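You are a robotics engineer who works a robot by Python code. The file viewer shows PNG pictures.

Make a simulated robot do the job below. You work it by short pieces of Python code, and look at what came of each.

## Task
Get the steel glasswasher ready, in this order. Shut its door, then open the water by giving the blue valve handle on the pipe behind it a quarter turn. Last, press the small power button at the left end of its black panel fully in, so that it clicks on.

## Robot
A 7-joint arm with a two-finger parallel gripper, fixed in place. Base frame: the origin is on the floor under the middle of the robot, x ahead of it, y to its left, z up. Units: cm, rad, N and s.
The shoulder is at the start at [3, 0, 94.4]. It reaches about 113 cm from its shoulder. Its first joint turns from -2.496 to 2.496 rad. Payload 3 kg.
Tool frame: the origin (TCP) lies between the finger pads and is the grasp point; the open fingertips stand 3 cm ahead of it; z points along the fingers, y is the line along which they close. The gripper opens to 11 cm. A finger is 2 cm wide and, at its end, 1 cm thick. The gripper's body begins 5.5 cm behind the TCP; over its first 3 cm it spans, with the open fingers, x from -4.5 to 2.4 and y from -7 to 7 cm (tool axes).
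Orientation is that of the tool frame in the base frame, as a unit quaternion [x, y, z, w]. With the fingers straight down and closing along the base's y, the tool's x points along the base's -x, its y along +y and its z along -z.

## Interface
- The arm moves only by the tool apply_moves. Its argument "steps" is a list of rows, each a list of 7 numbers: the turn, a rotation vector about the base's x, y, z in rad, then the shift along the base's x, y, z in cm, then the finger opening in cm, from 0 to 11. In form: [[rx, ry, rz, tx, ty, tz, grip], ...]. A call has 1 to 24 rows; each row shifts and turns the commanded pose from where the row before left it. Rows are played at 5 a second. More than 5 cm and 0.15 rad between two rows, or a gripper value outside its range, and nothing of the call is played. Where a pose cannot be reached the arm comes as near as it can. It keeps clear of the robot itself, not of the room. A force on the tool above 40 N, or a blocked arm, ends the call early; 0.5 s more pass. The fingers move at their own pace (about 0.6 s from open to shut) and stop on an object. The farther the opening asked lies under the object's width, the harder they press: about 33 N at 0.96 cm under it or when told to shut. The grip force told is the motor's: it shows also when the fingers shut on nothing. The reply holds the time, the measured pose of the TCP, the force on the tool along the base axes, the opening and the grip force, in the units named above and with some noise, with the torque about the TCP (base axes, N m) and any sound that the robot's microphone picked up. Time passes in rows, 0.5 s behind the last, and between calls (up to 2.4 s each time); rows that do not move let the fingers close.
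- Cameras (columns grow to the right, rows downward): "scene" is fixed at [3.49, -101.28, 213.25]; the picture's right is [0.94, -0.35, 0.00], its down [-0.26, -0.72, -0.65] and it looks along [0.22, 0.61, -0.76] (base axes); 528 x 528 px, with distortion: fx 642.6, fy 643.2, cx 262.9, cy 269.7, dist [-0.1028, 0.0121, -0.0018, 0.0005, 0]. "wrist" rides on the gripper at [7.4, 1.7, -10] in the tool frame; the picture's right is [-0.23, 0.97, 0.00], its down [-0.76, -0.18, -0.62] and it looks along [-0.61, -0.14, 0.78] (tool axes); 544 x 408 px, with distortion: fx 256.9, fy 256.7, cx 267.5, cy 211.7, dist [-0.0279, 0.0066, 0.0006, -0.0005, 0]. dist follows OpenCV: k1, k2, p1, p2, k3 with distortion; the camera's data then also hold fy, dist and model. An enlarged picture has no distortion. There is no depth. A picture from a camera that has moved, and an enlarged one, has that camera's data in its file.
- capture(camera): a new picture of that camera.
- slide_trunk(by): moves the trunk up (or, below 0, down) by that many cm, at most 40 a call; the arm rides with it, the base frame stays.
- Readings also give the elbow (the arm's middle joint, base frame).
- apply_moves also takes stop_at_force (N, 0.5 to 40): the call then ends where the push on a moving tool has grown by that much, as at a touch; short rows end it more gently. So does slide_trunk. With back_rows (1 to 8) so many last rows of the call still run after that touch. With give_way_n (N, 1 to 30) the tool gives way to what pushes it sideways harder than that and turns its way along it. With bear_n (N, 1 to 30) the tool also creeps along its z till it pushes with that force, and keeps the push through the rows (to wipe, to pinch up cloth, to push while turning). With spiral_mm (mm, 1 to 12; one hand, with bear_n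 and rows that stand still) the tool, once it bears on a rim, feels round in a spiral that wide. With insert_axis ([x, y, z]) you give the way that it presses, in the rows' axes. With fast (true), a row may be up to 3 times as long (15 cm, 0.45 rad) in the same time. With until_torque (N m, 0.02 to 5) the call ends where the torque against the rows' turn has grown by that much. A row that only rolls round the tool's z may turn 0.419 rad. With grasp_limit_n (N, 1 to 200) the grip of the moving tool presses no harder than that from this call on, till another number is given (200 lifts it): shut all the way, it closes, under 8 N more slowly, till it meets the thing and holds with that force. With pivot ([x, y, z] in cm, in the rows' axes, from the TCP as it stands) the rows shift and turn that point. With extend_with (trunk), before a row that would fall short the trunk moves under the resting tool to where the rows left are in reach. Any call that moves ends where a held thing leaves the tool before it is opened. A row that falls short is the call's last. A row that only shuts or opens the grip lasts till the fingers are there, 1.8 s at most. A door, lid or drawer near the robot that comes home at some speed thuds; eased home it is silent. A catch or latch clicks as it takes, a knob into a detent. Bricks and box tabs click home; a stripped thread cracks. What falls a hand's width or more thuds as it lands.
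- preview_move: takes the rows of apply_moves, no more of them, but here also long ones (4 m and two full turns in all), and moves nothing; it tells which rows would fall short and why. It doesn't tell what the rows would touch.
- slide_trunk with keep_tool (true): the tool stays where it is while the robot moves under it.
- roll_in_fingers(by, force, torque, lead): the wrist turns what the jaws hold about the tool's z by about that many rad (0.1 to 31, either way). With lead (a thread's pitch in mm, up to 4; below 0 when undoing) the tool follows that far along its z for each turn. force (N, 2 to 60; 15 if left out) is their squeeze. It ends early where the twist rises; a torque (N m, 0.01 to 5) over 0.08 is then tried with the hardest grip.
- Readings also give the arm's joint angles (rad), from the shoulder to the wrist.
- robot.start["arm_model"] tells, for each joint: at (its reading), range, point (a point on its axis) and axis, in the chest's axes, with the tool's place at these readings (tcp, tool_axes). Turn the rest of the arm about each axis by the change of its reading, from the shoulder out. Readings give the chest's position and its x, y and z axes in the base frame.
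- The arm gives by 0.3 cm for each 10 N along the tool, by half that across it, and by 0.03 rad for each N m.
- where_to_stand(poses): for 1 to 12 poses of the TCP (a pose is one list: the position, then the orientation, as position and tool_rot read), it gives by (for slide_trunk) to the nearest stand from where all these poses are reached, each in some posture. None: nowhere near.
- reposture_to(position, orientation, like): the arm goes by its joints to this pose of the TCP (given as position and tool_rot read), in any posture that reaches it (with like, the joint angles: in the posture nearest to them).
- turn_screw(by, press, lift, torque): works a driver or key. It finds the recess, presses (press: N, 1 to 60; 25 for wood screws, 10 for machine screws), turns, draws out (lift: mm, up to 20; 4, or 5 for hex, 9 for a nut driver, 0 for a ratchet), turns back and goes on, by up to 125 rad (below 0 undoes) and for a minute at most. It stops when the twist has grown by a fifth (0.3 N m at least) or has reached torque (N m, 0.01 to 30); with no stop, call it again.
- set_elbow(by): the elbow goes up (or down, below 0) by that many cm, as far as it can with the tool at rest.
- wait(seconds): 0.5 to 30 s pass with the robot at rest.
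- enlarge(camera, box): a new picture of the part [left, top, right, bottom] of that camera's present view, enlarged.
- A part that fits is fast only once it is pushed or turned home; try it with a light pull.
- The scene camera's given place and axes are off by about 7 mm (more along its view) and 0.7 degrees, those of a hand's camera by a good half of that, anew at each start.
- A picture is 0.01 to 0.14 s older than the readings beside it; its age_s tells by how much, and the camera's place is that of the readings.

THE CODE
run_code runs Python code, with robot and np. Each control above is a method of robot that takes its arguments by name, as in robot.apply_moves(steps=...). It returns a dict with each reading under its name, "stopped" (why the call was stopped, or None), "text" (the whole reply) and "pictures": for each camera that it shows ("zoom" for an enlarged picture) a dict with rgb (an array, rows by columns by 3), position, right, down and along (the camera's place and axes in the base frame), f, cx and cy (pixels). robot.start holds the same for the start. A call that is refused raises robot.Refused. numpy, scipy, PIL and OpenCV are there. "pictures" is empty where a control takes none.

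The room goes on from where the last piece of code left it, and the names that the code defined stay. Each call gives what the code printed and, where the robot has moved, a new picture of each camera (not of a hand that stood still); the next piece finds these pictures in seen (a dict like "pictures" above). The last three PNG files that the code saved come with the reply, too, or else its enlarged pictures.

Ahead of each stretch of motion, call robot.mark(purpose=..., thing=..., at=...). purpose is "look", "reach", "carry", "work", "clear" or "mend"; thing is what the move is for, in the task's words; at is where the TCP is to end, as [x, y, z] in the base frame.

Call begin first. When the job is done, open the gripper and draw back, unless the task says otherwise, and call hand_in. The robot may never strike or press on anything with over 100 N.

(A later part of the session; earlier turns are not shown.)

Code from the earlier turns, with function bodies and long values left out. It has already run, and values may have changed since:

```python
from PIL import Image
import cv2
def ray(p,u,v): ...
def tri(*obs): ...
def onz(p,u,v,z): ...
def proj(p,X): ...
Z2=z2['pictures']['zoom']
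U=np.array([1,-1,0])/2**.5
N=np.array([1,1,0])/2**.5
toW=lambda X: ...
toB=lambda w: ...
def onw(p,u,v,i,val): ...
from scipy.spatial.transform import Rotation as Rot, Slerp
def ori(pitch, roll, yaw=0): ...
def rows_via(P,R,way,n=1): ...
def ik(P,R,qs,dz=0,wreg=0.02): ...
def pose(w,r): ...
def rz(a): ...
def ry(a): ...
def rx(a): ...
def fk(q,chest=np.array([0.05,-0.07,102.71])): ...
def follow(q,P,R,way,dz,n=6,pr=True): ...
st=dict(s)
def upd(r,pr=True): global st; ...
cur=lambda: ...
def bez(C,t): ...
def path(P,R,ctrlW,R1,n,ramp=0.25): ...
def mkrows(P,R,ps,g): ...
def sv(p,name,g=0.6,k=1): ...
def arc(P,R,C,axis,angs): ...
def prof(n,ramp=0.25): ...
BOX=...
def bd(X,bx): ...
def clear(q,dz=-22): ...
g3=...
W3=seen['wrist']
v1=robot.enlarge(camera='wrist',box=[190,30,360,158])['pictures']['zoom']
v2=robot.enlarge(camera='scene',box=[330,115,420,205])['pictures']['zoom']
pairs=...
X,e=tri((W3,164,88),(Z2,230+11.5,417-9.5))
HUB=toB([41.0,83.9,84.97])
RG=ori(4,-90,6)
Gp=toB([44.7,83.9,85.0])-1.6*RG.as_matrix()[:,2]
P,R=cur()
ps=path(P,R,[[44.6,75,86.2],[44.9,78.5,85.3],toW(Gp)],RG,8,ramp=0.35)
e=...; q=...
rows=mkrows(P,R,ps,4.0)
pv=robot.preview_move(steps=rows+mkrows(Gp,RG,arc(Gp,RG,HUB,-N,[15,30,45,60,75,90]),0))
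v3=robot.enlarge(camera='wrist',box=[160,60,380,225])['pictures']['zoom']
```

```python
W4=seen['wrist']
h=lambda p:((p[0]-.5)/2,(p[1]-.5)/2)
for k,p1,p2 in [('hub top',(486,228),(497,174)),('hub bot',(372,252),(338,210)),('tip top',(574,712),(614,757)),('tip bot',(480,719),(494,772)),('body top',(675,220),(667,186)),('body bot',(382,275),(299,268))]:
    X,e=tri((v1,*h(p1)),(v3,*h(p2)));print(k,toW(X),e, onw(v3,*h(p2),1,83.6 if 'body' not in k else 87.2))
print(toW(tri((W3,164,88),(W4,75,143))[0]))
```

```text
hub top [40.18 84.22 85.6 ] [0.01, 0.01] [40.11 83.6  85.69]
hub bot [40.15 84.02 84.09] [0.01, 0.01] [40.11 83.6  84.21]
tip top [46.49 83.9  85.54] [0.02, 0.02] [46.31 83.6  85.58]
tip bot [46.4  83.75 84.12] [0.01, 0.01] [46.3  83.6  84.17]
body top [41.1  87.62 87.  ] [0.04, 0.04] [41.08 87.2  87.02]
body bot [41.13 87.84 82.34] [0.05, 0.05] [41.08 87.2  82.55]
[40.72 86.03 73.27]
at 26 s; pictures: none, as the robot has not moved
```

```python
HUB=toB([41.1,84.2,84.85])
dl=toB([0,0.2,-0.12])
upd(robot.apply_moves(steps=[[0,0,0,*map(float,dl),0],[0,0,0,0,0,0,0]]))
P,R=cur();PG,RGm=P,R
if 1.0<st['gripper_width']<2.0:
    ps=arc(P,R,HUB,-N,90*prof(16,0.2))
    robot.mark(purpose='work',thing='blue valve handle',at=[float(x) for x in ps[-1][0]])
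    rows=mkrows(P,R,ps,0)
    upd(robot.apply_moves(steps=rows,stop_at_force=14))
    print('turned',np.degrees(toW((cur()[1]*RGm.inv()).as_rotvec()*100)/100))
```

```text
clock: 26.3
position: [89.97, 26.59, 85.13]
tool_rot: [0.244, 0.691, 0.641, 0.227]
wrist_force: [-4.9, -1.1, 3.6]
wrist_torque: [0.09, 0.1, -0.17]
gripper_width: 1.61
finger_force: 33.0
joint angles: [-0.005, 0.436, -0.054, 0.169, 1.897, 0.279, -0.503]
elbow: [53.53, 3.7, 95.98]
joints allow a turn about the tool's z of: [3.491, -3.491]
trunk travel left (down, up): [-10.1, 38.9]
chest position: [-0.01, 0.07, 80.67]
chest axes: [[1.0, 0.0, -0.0004], [0.0, 1.0, 0.0001], [0.0004, -0.0001, 1.0]]
W pos [44.82 82.42 85.13] F [-2.69 -4.24  3.6 ] T [-0.01  0.13 -0.17] z [-0.11  0.99 -0.07] stopped None
rows 16 max 0.123 0.46
clock: 29.8
position: [87.25, 29.29, 88.85]
tool_rot: [-0.261, 0.693, 0.236, 0.629]
wrist_force: [3.2, -0.8, 11.1]
wrist_torque: [0.38, -0.23, 0.24]
gripper_width: 1.61
finger_force: 33.2
joint angles: [0.152, 0.358, -0.265, 0.239, 2.428, 0.215, -2.314]
elbow: [48.95, 8.32, 101.72]
joints allow a turn about the tool's z of: [5.411, -2.443]
trunk travel left (down, up): [-10.1, 38.9]
chest position: [-0.02, 0.07, 80.66]
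chest axes: [[1.0, 0.0, -0.0003], [0.0, 1.0, 0.0002], [0.0003, -0.0002, 1.0]]
W pos [40.98 82.41 88.85] F [ 2.83  1.7  11.1 ] T [0.43 0.11 0.24] z [ 0.07  0.99 -0.1 ] stopped None
turned [  0.75057471 -89.59914     -0.02291831]
at 30 s; pictures: scene, wrist
```

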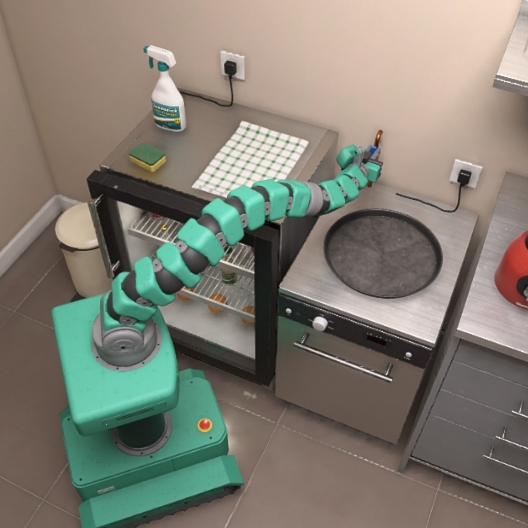

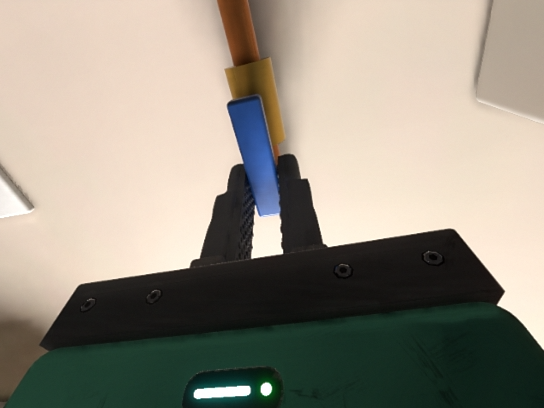

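```python
v4=robot.enlarge(camera='wrist',box=[160,60,380,225])['pictures']['zoom']
def lever_angle(p,B=83.95):
    im=p['rgb'].astype(int);m=(im[...,2]>im[...,0]+35)&(im[...,2]>70)
    n,lab,stt,_=cv2.connectedComponentsWithStats(m.astype('uint8'));m=lab==1+np.argmax(stt[1:,4])
    vs,us=np.nonzero(m);X=np.array([onw(p,u,v,1,B) for u,v in zip(us[::7],vs[::7])])[:,[0,2]]
    return cv2.minAreaRect(X.astype('float32'))
print(lever_angle(v3),lever_angle(v4))
sv(v4,'v4.png',0.8,2)
# button: correct scene with handle bar (b~30.0,z~55.9)
print('bar L end',onw(g3,170,375,1,30.0),onw(g3,170,375,2,55.9))
for B in (34,34.5,35): print(B,'button',onw(g3,137,183,1,B),'panel corner top',onw(g3,78,84,1,B+.5),'bottom',onw(g3,75,201,1,B+.5),'knob',onw(g3,313,268,1,B-2))
```

```text
((42.26499557495117, 84.90998840332031), (4.2699995040893555, 1.5799939632415771), -0.0) ((41.15277862548828, 87.3734130859375), (6.229669094085693, 1.5236616134643555), 89.29415893554688)
bar L end [38.47 30.   54.99] [38.67 29.43 55.9 ]
34 button [34.64 34.   64.13] panel corner top [31.12 34.5  69.6 ] bottom [31.15 34.5  60.01] knob [44.66 32.   65.41]
34.5 button [34.44 34.5  63.4 ] panel corner top [30.91 35.   68.9 ] bottom [30.94 35.   59.27] knob [44.52 32.5  64.67]
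35 button [34.25 35.   62.68] panel corner top [30.71 35.5  68.21] bottom [30.73 35.5  58.53] knob [44.37 33.   63.94]
at 30 s; pictures: v4.png
```

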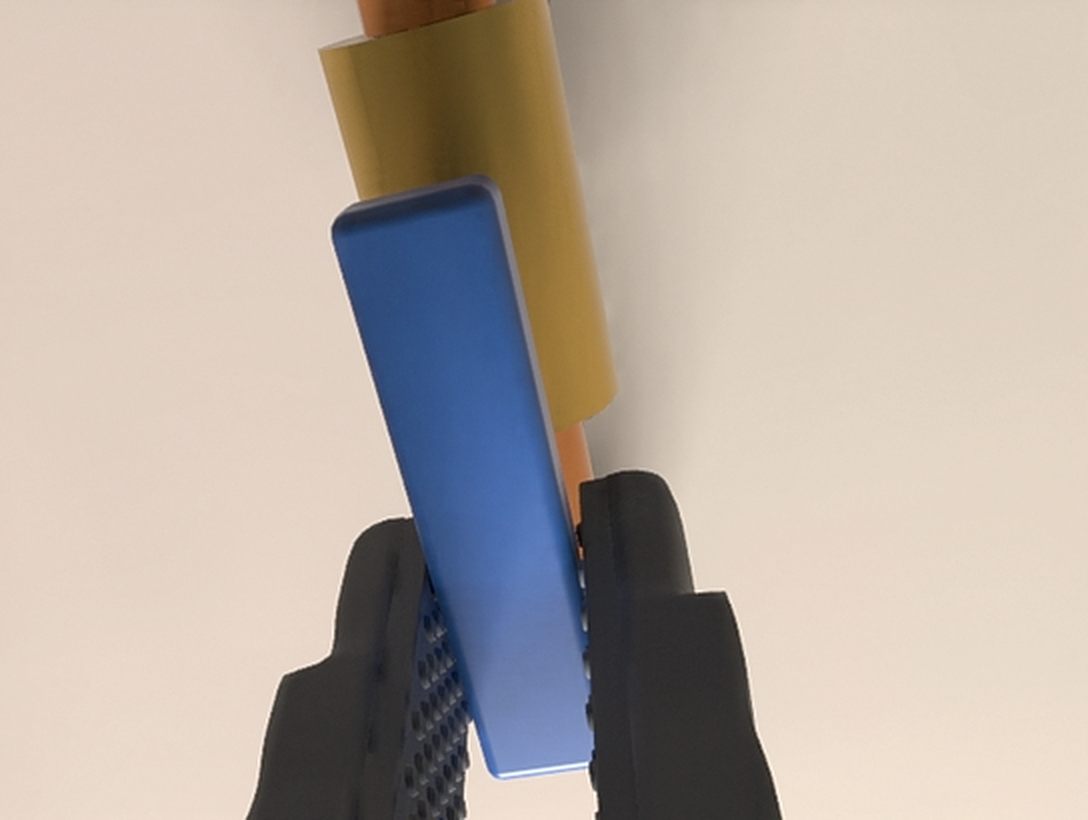

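```python
P,R=cur()
PB=[35.2,24.5,65]
for (pit,rl,yw) in [(5,-45,5),(5,-90,5),(5,-20,5)]:
    RB=ori(pit,rl,yw)
    Pm=toB([41,34,91]);Rm=ori(18,rl*0.6,5)
    q=np.array(st['joint angles'])
    ps=path(P,R,[toW(P-10*R.as_matrix()[:,2]),[42,55,94],toW(Pm)],Rm,8,ramp=0.01)+path(Pm,Rm,[[40,19,88],[37,17,68],PB],RB,8,ramp=0.01)
    print(pit,rl,yw)
    for i,(p,r) in enumerate(ps):
        q,e=ik(p,r,q,-22)
        if i%2: print('  ',toW(p),q.round(2),round(e,2),clear(q))
    print(robot.preview_move(steps=mkrows(P,R,ps,4))['text'])
```

```text
5 -45 5
   [40.91 70.36 90.47] [ 0.13  0.25 -0.2   0.39  2.36  0.32 -2.28] 0.0 {'fridge': (7, 6, 19), 'washer': (14, 10, 13), 'tray': (12, 8, 11), 'wall': (26, 16, 31)}
   [41.21 58.27 91.75] [ 0.22  0.18 -0.13  0.48  2.11  0.38 -2.2 ] 0.0 {'fridge': (9, 8, 20), 'washer': (16, 13, 15), 'tray': (14, 10, 13), 'wall': (38, 28, 43)}
   [41.32 46.11 92.02] [ 0.42  0.13 -0.08  0.53  1.81  0.42 -2.12] 0.0 {'fridge': (10, 9, 21), 'washer': (17, 14, 16), 'tray': (17, 14, 18), 'wall': (50, 40, 54)}
   [41. 34. 91.] [ 0.68  0.11 -0.04  0.55  1.47  0.45 -2.04] 0.0 {'fridge': (16, 8, 26), 'washer': (20, 14, 22), 'tray': (24, 14, 27), 'wall': (62, 52, 66)}
   [40.15 26.33 87.26] [ 0.86  0.14  0.03  0.57  1.26  0.46 -2.14] 0.0 {'fridge': (20, 9, 30), 'washer': (22, 12, 26), 'tray': (27, 16, 32), 'wall': (70, 60, 74)}
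   [38.83 21.52 80.25] [ 0.98  0.21  0.09  0.58  1.11  0.44 -2.27] 0.0 {'fridge': (24, 12, 31), 'washer': (22, 11, 28), 'tray': (29, 19, 36), 'wall': (75, 65, 79)}
   [37.17 20.34 71.89] [ 1.    0.3   0.16  0.58  1.01  0.4  -2.4 ] 0.0 {'fridge': (24, 13, 32), 'washer': (22, 12, 28), 'tray': (29, 20, 35), 'wall': (76, 66, 81)}
   [35.2 24.5 65. ] [ 0.85  0.39  0.27  0.56  0.98  0.37 -2.5 ] 0.0 {'fridge': (20, 9, 27), 'washer': (17, 7, 23), 'tray': (26, 16, 31), 'wall': (72, 62, 78)}
rows 16 max 0.064 6.08
every row is in reach
5 -90 5
   [40.91 70.36 90.47] [ 0.11  0.25 -0.18  0.4   2.34  0.32 -2.18] 0.0 {'fridge': (7, 6, 19), 'washer': (14, 11, 13), 'tray': (12, 8, 11), 'wall': (26, 16, 31)}
   [41.21 58.27 91.75] [ 0.19  0.18 -0.09  0.48  2.08  0.36 -1.99] 0.0 {'fridge': (9, 7, 19), 'washer': (16, 14, 15), 'tray': (14, 12, 13), 'wall': (38, 28, 43)}
   [41.32 46.11 92.02] [ 0.4   0.13 -0.04  0.53  1.76  0.39 -1.78] 0.0 {'fridge': (10, 6, 21), 'washer': (17, 14, 17), 'tray': (17, 12, 18), 'wall': (50, 40, 55)}
   [41. 34. 91.] [ 0.66  0.11 -0.    0.55  1.42  0.43 -1.57] 0.0 {'fridge': (16, 11, 26), 'washer': (20, 13, 22), 'tray': (24, 13, 27), 'wall': (62, 52, 66)}
   [40.15 26.33 87.26] [ 0.85  0.14  0.05  0.57  1.23  0.45 -1.57] 0.0 {'fridge': (20, 11, 30), 'washer': (22, 11, 26), 'tray': (27, 16, 32), 'wall': (70, 59, 75)}
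   [38.83 21.52 80.25] [ 0.98  0.21  0.09  0.58  1.1   0.44 -1.64] 0.0 {'fridge': (24, 13, 33), 'washer': (22, 12, 28), 'tray': (29, 19, 35), 'wall': (75, 64, 80)}
   [37.17 20.34 71.89] [ 1.01  0.3   0.12  0.57  1.06  0.42 -1.72] 0.0 {'fridge': (24, 14, 32), 'washer': (22, 12, 27), 'tray': (29, 19, 35), 'wall': (76, 66, 82)}
   [35.2 24.5 65. ] [ 0.89  0.38  0.17  0.57  1.13  0.41 -1.78] 0.0 {'fridge': (20, 10, 27), 'washer': (17, 7, 23), 'tray': (26, 15, 31), 'wall': (72, 62, 78)}
rows 16 max 0.118 6.08
every row is in reach
5 -20 5
   [40.91 70.36 90.47] [ 0.14  0.25 -0.21  0.39  2.36  0.33 -2.33] 0.0 {'fridge': (7, 6, 19), 'washer': (14, 10, 13), 'tray': (12, 8, 11), 'wall': (26, 16, 31)}
   [41.21 58.27 91.75] [ 0.24  0.18 -0.16  0.48  2.13  0.39 -2.32] 0.0 {'fridge': (9, 7, 20), 'washer': (16, 12, 15), 'tray': (14, 10, 13), 'wall': (38, 28, 43)}
   [41.32 46.11 92.02] [ 0.44  0.13 -0.12  0.53  1.84  0.43 -2.3 ] 0.0 {'fridge': (10, 8, 21), 'washer': (17, 13, 16), 'tray': (17, 13, 18), 'wall': (50, 41, 54)}
   [41. 34. 91.] [ 0.69  0.11 -0.07  0.55  1.5   0.46 -2.3 ] 0.0 {'fridge': (16, 7, 26), 'washer': (20, 16, 22), 'tray': (24, 15, 27), 'wall': (62, 53, 66)}
   [40.15 26.33 87.26] [ 0.86  0.14  0.02  0.57  1.28  0.46 -2.45] 0.0 {'fridge': (20, 9, 28), 'washer': (22, 13, 26), 'tray': (27, 17, 32), 'wall': (70, 60, 74)}
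   [38.83 21.52 80.25] [ 0.97  0.21  0.12  0.58  1.08  0.43 -2.62] 0.0 {'fridge': (24, 12, 30), 'washer': (22, 12, 28), 'tray': (29, 19, 36), 'wall': (75, 65, 79)}
   [37.17 20.34 71.89] [ 0.97  0.3   0.27  0.58  0.85  0.36 -2.72] 0.0 {'fridge': (24, 13, 30), 'washer': (22, 11, 29), 'tray': (29, 19, 35), 'wall': (76, 66, 81)}
   [35.2 24.5 65. ] [ 0.79  0.38  0.44  0.56  0.7   0.33 -2.79] 0.0 {'fridge': (20, 9, 27), 'washer': (17, 7, 23), 'tray': (26, 16, 31), 'wall': (72, 62, 78)}
rows 16 max 0.04 6.08
every row is in reach
at 30 s; pictures: scene, wrist
```

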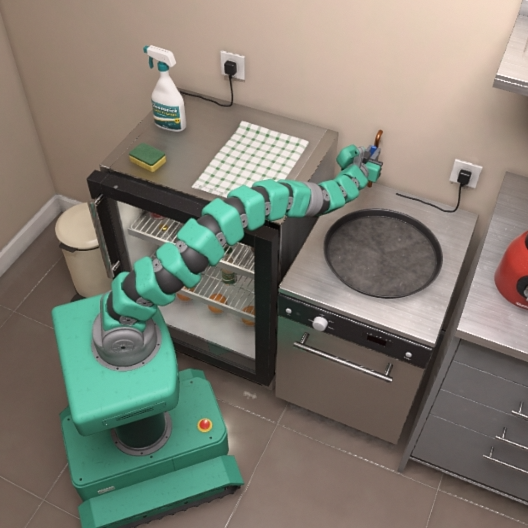

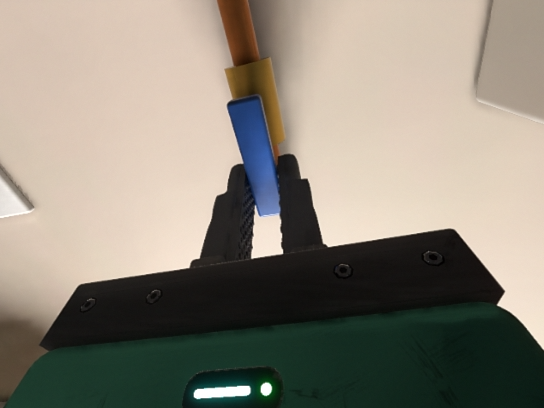

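```python
P,R=cur()
RB=ori(5,-45,5);PB=[35.4,24.5,65.2]
def plan(P,R):
    ps=path(P,R,[toW(P-14*R.as_matrix()[:,2]),[42,40,96],[42,16,98],[38,17,70],PB],RB,24,ramp=0.16)
    pr=prof(24,0.16)
    return [(p,Rot.from_rotvec(-U*np.radians(12*np.sin(np.pi*t)**2))*r) for (p,r),t in zip(ps,pr)]
ps=plan(P,R);q=np.array(st['joint angles']);mn=99
for p,r in ps:
    q,e=ik(p,r,q,-22);c_=clear(q);mn=min(mn,min(min(v) for v in c_.values()))
print('min clear',mn)
rows=mkrows(P,R,ps,4)
pv=robot.preview_move(steps=rows);print(pv['text'])
if 'would fall short' not in pv['text'] and mn>=4:
    robot.mark(purpose='clear',thing='blue valve handle',at=[float(x) for x in P])
    upd(robot.apply_moves(steps=[[0,0,0,0,0,0,4]]),False)
    P,R=cur();print(st['gripper_width'],toW(P),st['wrist_force'])
    rows=mkrows(P,R,plan(P,R),np.r_[[4]*6,np.linspace(3.5,0,8),[0]*10])
    robot.mark(purpose='reach',thing='power button',at=[float(x) for x in toB(PB)])
    upd(robot.apply_moves(steps=rows))
    v5=robot.enlarge(camera='scene',box=[330,115,420,205])['pictures']['zoom']
    g4=robot.enlarge(camera='scene',box=[240,275,330,365])['pictures']['zoom']
    b1=robot.enlarge(camera='wrist',box=[150,30,370,195])['pictures']['zoom']
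```

```text
min clear 5
rows 24 max 0.051 4.07
every row is in reach
4.0 [40.96 82.46 88.77] [0.2, -0.6, 0.3]
rows 24 max 0.05 4.07
clock: 37.4
position: [42.29, -7.55, 64.71]
tool_rot: [-0.035, 0.741, 0.492, 0.456]
wrist_force: [1.4, -0.5, 0.2]
wrist_torque: [0.0, 0.01, 0.01]
gripper_width: 0.0
finger_force: 25.1
joint angles: [1.0, 0.367, -0.136, 0.571, 1.511, 0.525, -2.627]
elbow: [29.71, -32.09, 90.48]
joints allow a turn about the tool's z of: [5.585, -0.349]
trunk travel left (down, up): [-10.1, 38.9]
chest position: [-0.0, 0.08, 80.65]
chest axes: [[1.0, 0.0, -0.0005], [0.0, 1.0, 0.0], [0.0005, 0.0, 1.0]]
W pos [35.24 24.56 64.71] F [1.34 0.64 0.2 ] T [-0.01  0.01  0.01] z [-0.08  0.99 -0.1 ] stopped None
at 37 s; pictures: scene, wrist, 073_zoom.png, 074_zoom.png, 075_zoom.png
```

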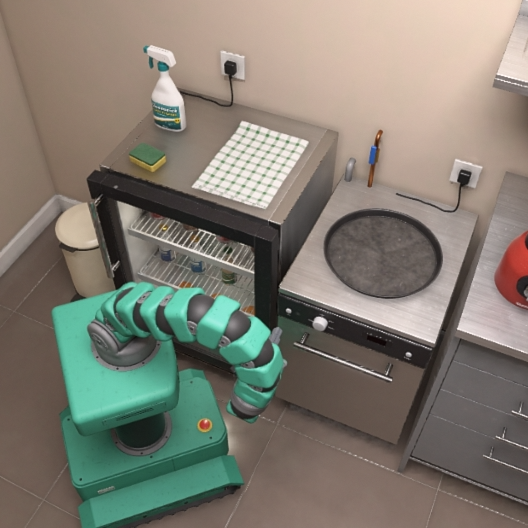

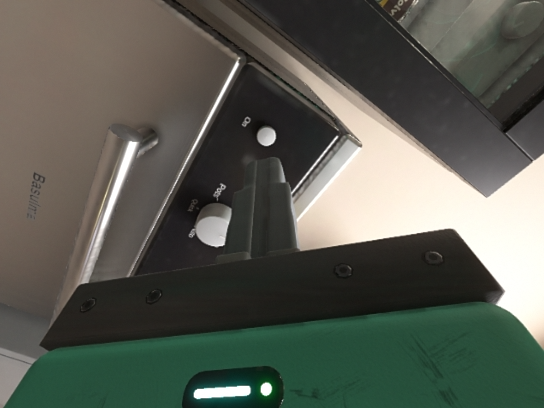

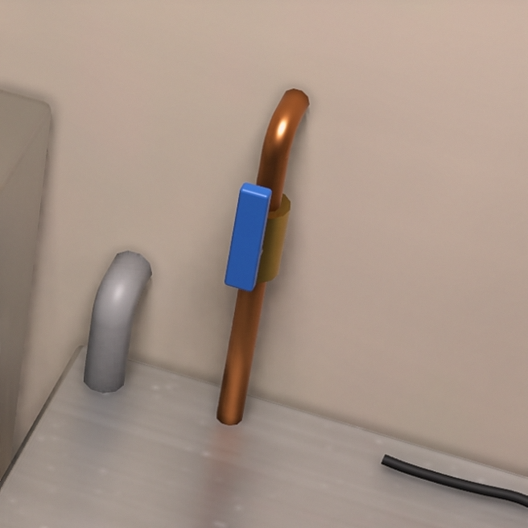

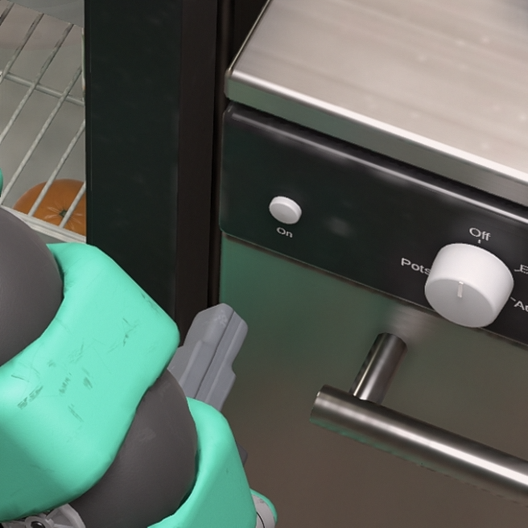

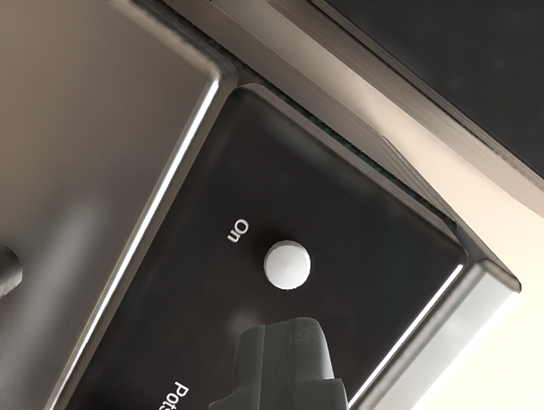

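```python
P,R=cur()
b2=robot.enlarge(camera='wrist',box=[222,110,312,178])['pictures']['zoom']
tp=proj(g4,P+R.apply([-0.95,0,2.95]));print('tip pred',tp,'wrist tip pred',proj(b2,P+R.apply([0.95,0,2.95])),proj(b1,P+R.apply([0.95,0,2.95])))
off=tp-np.array([234,311])
for o in (off*0,off):
    X,e=tri((b1,287.5,268),(g4,284+o[0],213+o[1]));print('button',toW(X),e)
    X,e=tri((b1,238,230),(g4,285+o[0],232+o[1]));print('On text',toW(X),e)
sv(b2,'b2.png',0.8,2)
Image.fromarray(g4['rgb'][170:370,160:360]).resize((1000,1000),Image.LANCZOS).save('g4.png')
```

```text
tip pred [251.4 305.4] wrist tip pred [249.3 298. ] [280.  322.7]
button [34.73 34.03 63.97] [0.13, 0.13]
On text [34.69 34.34 62.01] [0.1, 0.1]
button [35.14 34.8  63.98] [0.1, 0.1]
On text [35.1  35.17 61.94] [0.12, 0.12]
at 37 s; pictures: b2.png, g4.png
```

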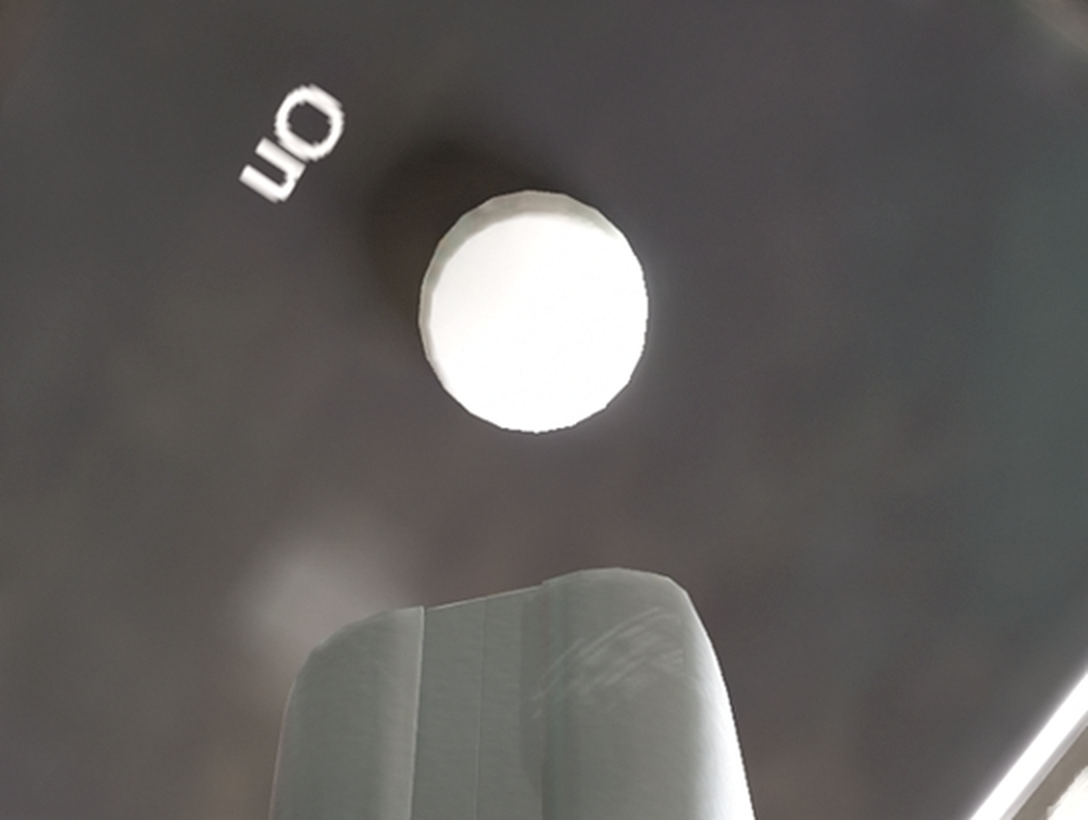

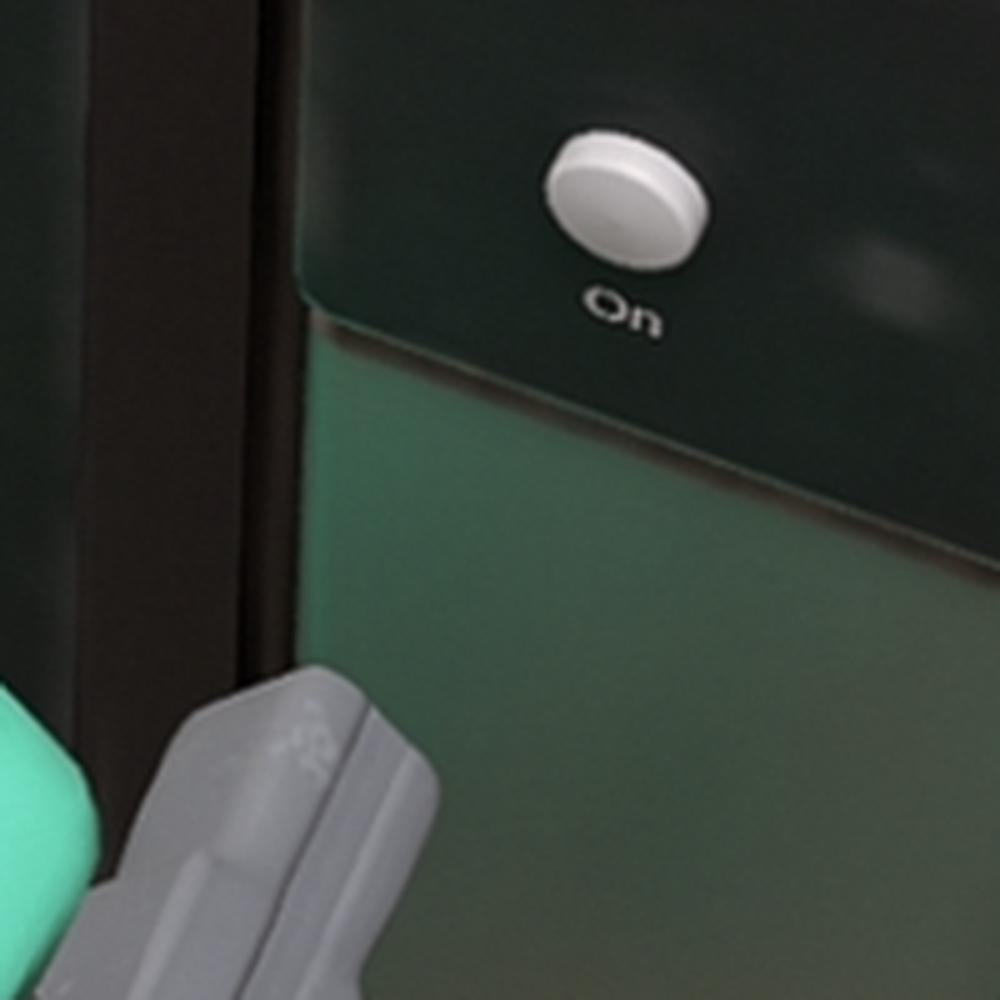

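```python
P,R=cur()
RP=ori(0,-55,0);PP=[35.1,30.8,64.0]
ps=path(P,R,[[35.15,27.5,64.1],PP],RP,6,ramp=0.35)
rows=mkrows(P,R,ps,0)
pv=robot.preview_move(steps=rows+[[0,0,0,*map(float,N*2),0]]);print(pv['text'])
if 'would fall short' not in pv['text']:
    robot.mark(purpose='reach',thing='power button',at=[float(x) for x in toB(PP)])
    upd(robot.apply_moves(steps=rows))
    b3=robot.enlarge(camera='wrist',box=[200,95,330,193])['pictures']['zoom']
    g5=robot.enlarge(camera='scene',box=[240,275,330,365])['pictures']['zoom']
    print(proj(b3,toB([35.1,34.8,64.0])),proj(b3,toB([35.1,35.17,61.94])))
```

```text
rows 6 max 0.059 1.61
every row is in reach
clock: 38.8
position: [46.63, -3.08, 64.04]
tool_rot: [0.059, 0.703, 0.544, 0.454]
wrist_force: [-0.5, -1.0, 0.9]
wrist_torque: [-0.01, 0.04, 0.01]
gripper_width: 0.0
finger_force: 25.6
joint angles: [0.824, 0.407, -0.047, 0.576, 1.6, 0.541, -2.559]
elbow: [32.81, -29.26, 85.77]
joints allow a turn about the tool's z of: [5.585, -0.524]
trunk travel left (down, up): [-10.1, 38.9]
chest position: [-0.0, 0.08, 80.65]
chest axes: [[1.0, 0.0, -0.0005], [0.0, 1.0, 0.0001], [0.0005, -0.0001, 1.0]]
W pos [35.15 30.79 64.04] F [ 0.35 -1.06  0.9 ] T [-0.04  0.02  0.01] z [-0.01  1.    0.  ] stopped None
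[279.6 290.1] [148.8 231.2]
at 39 s; pictures: scene, wrist, 080_zoom.png, 081_zoom.png
```

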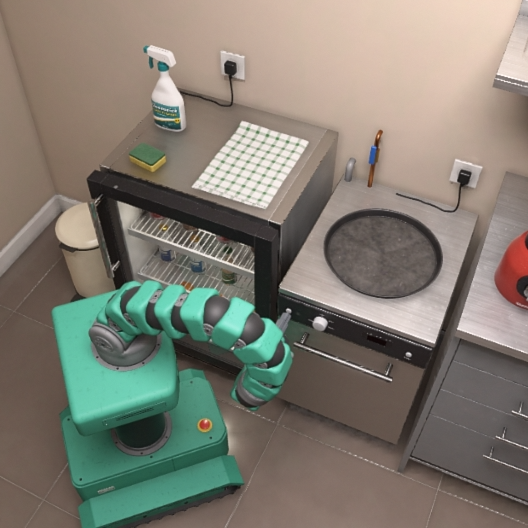

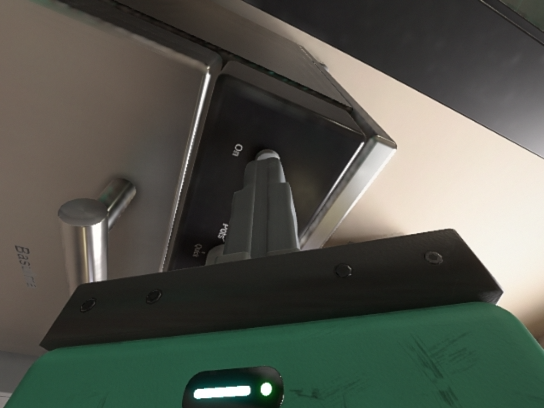

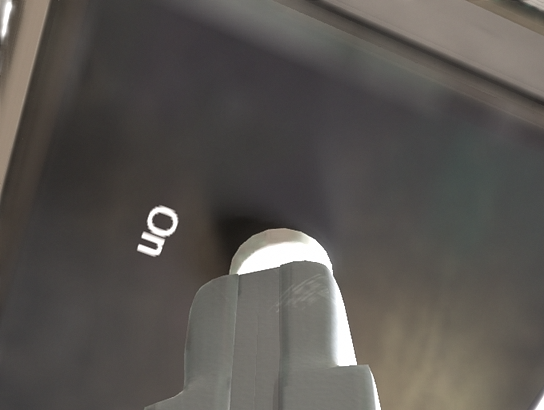

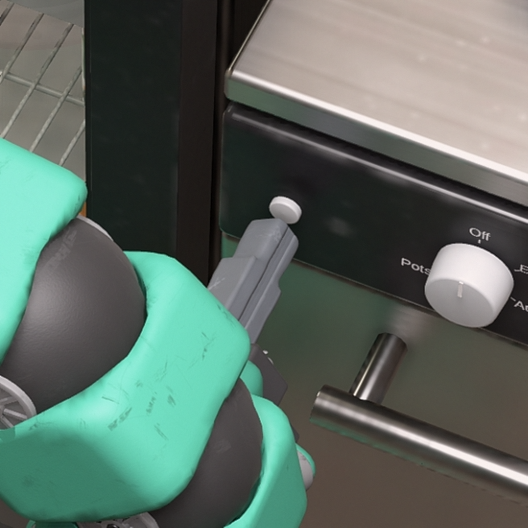

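```python
robot.mark(purpose='work',thing='power button',at=[float(x) for x in toB([35.1,32.2,64.0])])
fw=lambda d:[0,0,0,*map(float,N*d),0]
rows=[fw(0.35),fw(0.3)]+[fw(0.17)]*10+[fw(-0.8),fw(-1.4)]
upd(robot.apply_moves(steps=rows,stop_at_force=14,back_rows=2))
g6=robot.enlarge(camera='scene',box=[265,250,445,430])['pictures']['zoom']
b4=robot.enlarge(camera='wrist',box=[200,95,330,193])['pictures']['zoom']
```

```text
clock: 42.0
position: [45.83, -3.68, 64.04]
tool_rot: [0.06, 0.704, 0.543, 0.454]
wrist_force: [-0.2, 1.5, 0.0]
wrist_torque: [-0.03, 0.02, -0.03]
gripper_width: 0.0
finger_force: 25.6
joint angles: [0.85, 0.407, -0.047, 0.574, 1.576, 0.538, -2.562]
elbow: [31.7, -29.95, 85.87]
joints allow a turn about the tool's z of: [5.585, -0.349]
a touch in row 10; it went on from row 13
trunk travel left (down, up): [-10.1, 38.9]
chest position: [-0.0, 0.08, 80.65]
chest axes: [[1.0, 0.0, -0.0005], [0.0, 1.0, 0.0001], [0.0005, -0.0001, 1.0]]
heard: click
W pos [35.01 29.8  64.04] F [-1.2   0.92  0.  ] T [-0.04 -0.01 -0.03] z [-0.  1.  0.] stopped None
at 42 s; pictures: scene, wrist, 084_zoom.png, 085_zoom.png
```

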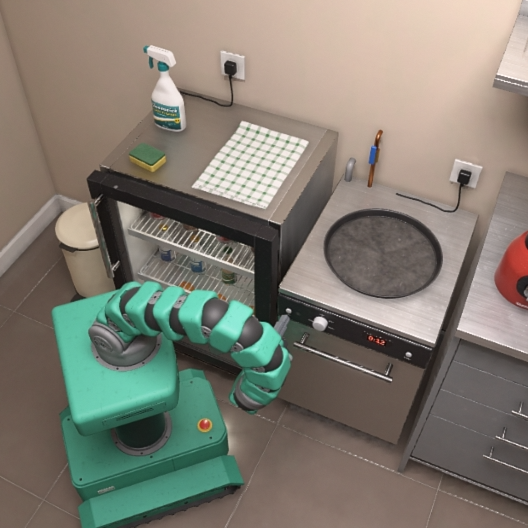

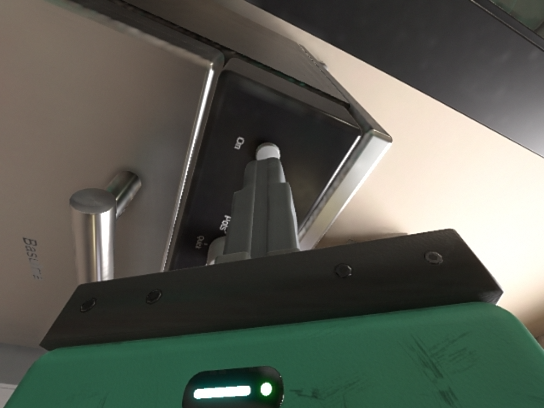

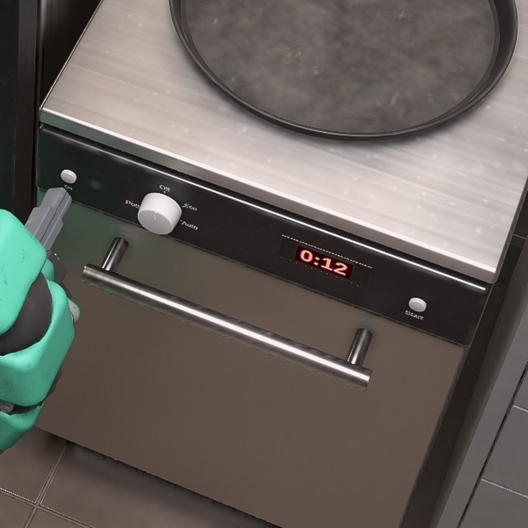

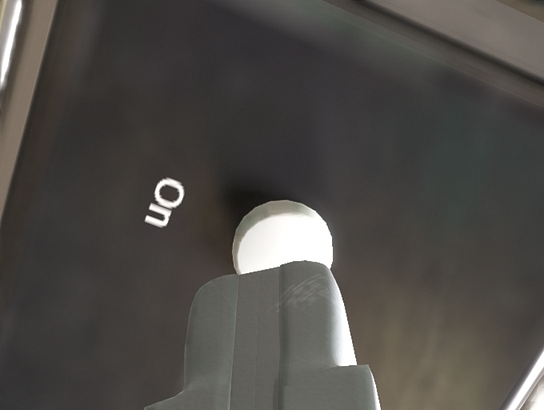

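```python
P,R=cur();PE=[39,15,73]
ps=path(P,R,[[35.5,22,65],PE],ori(20,-55,0),10,ramp=0.3)
rows=mkrows(P,R,ps,[0,0,0,2,4,6,8,10,11,11])
pv=robot.preview_move(steps=rows);print(pv['text'])
if 'would fall short' not in pv['text']:
    robot.mark(purpose='clear',thing='power button',at=[float(x) for x in toB(PE)])
    upd(robot.apply_moves(steps=rows))
    f1=robot.enlarge(camera='scene',box=[265,250,445,430])['pictures']['zoom']
    f2=robot.enlarge(camera='scene',box=[330,115,420,205])['pictures']['zoom']
    print('lever',lever_angle(Z2,83),lever_angle(f2,83))
```

```text
rows 10 max 0.05 2.6
every row is in reach
clock: 44.5
position: [38.24, -17.01, 73.1]
tool_rot: [0.074, 0.817, 0.438, 0.369]
wrist_force: [0.7, 0.5, 0.0]
wrist_torque: [0.02, -0.02, 0.03]
gripper_width: 10.97
finger_force: 0.0
joint angles: [1.176, 0.223, -0.173, 0.586, 1.408, 0.499, -2.126]
elbow: [22.23, -30.75, 105.07]
joints allow a turn about the tool's z of: [5.061, -0.873]
trunk travel left (down, up): [-10.1, 38.9]
chest position: [0.03, 0.06, 80.57]
chest axes: [[1.0, 0.0, -0.0004], [0.0, 1.0, 0.0001], [0.0004, -0.0001, 1.0]]
W pos [39.07 15.01 73.1 ] F [0.14 0.85 0.  ] T [0.03 0.   0.03] z [ 0.    0.94 -0.34] stopped None
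lever ((42.85462188720703, 84.77660369873047), (6.503185272216797, 2.014986038208008), 0.4182995557785034) ((40.61789321899414, 87.04073333740234), (6.943504333496094, 1.6074128150939941), 89.48382568359375)
at 44 s; pictures: scene, wrist, 089_zoom.png, 090_zoom.png
```

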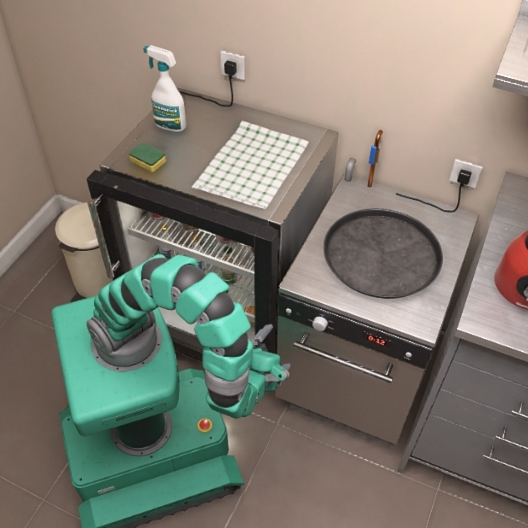

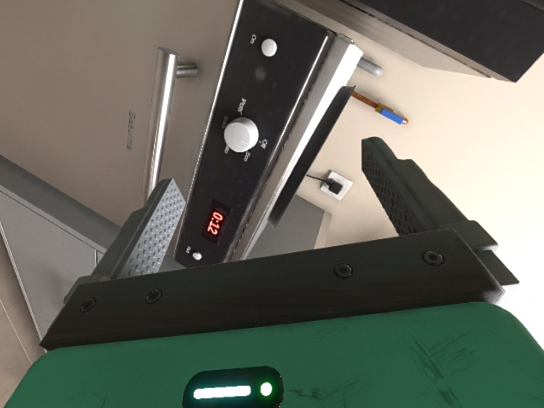

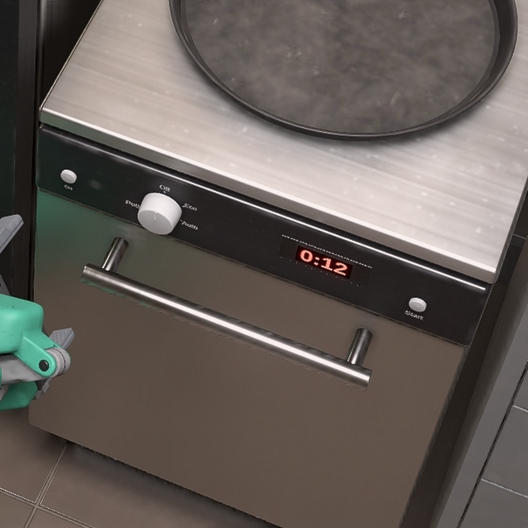

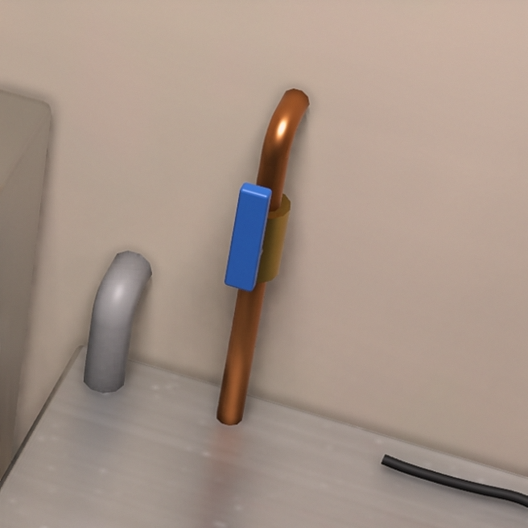

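Request:
hand_in()

```text
Handed in.
```

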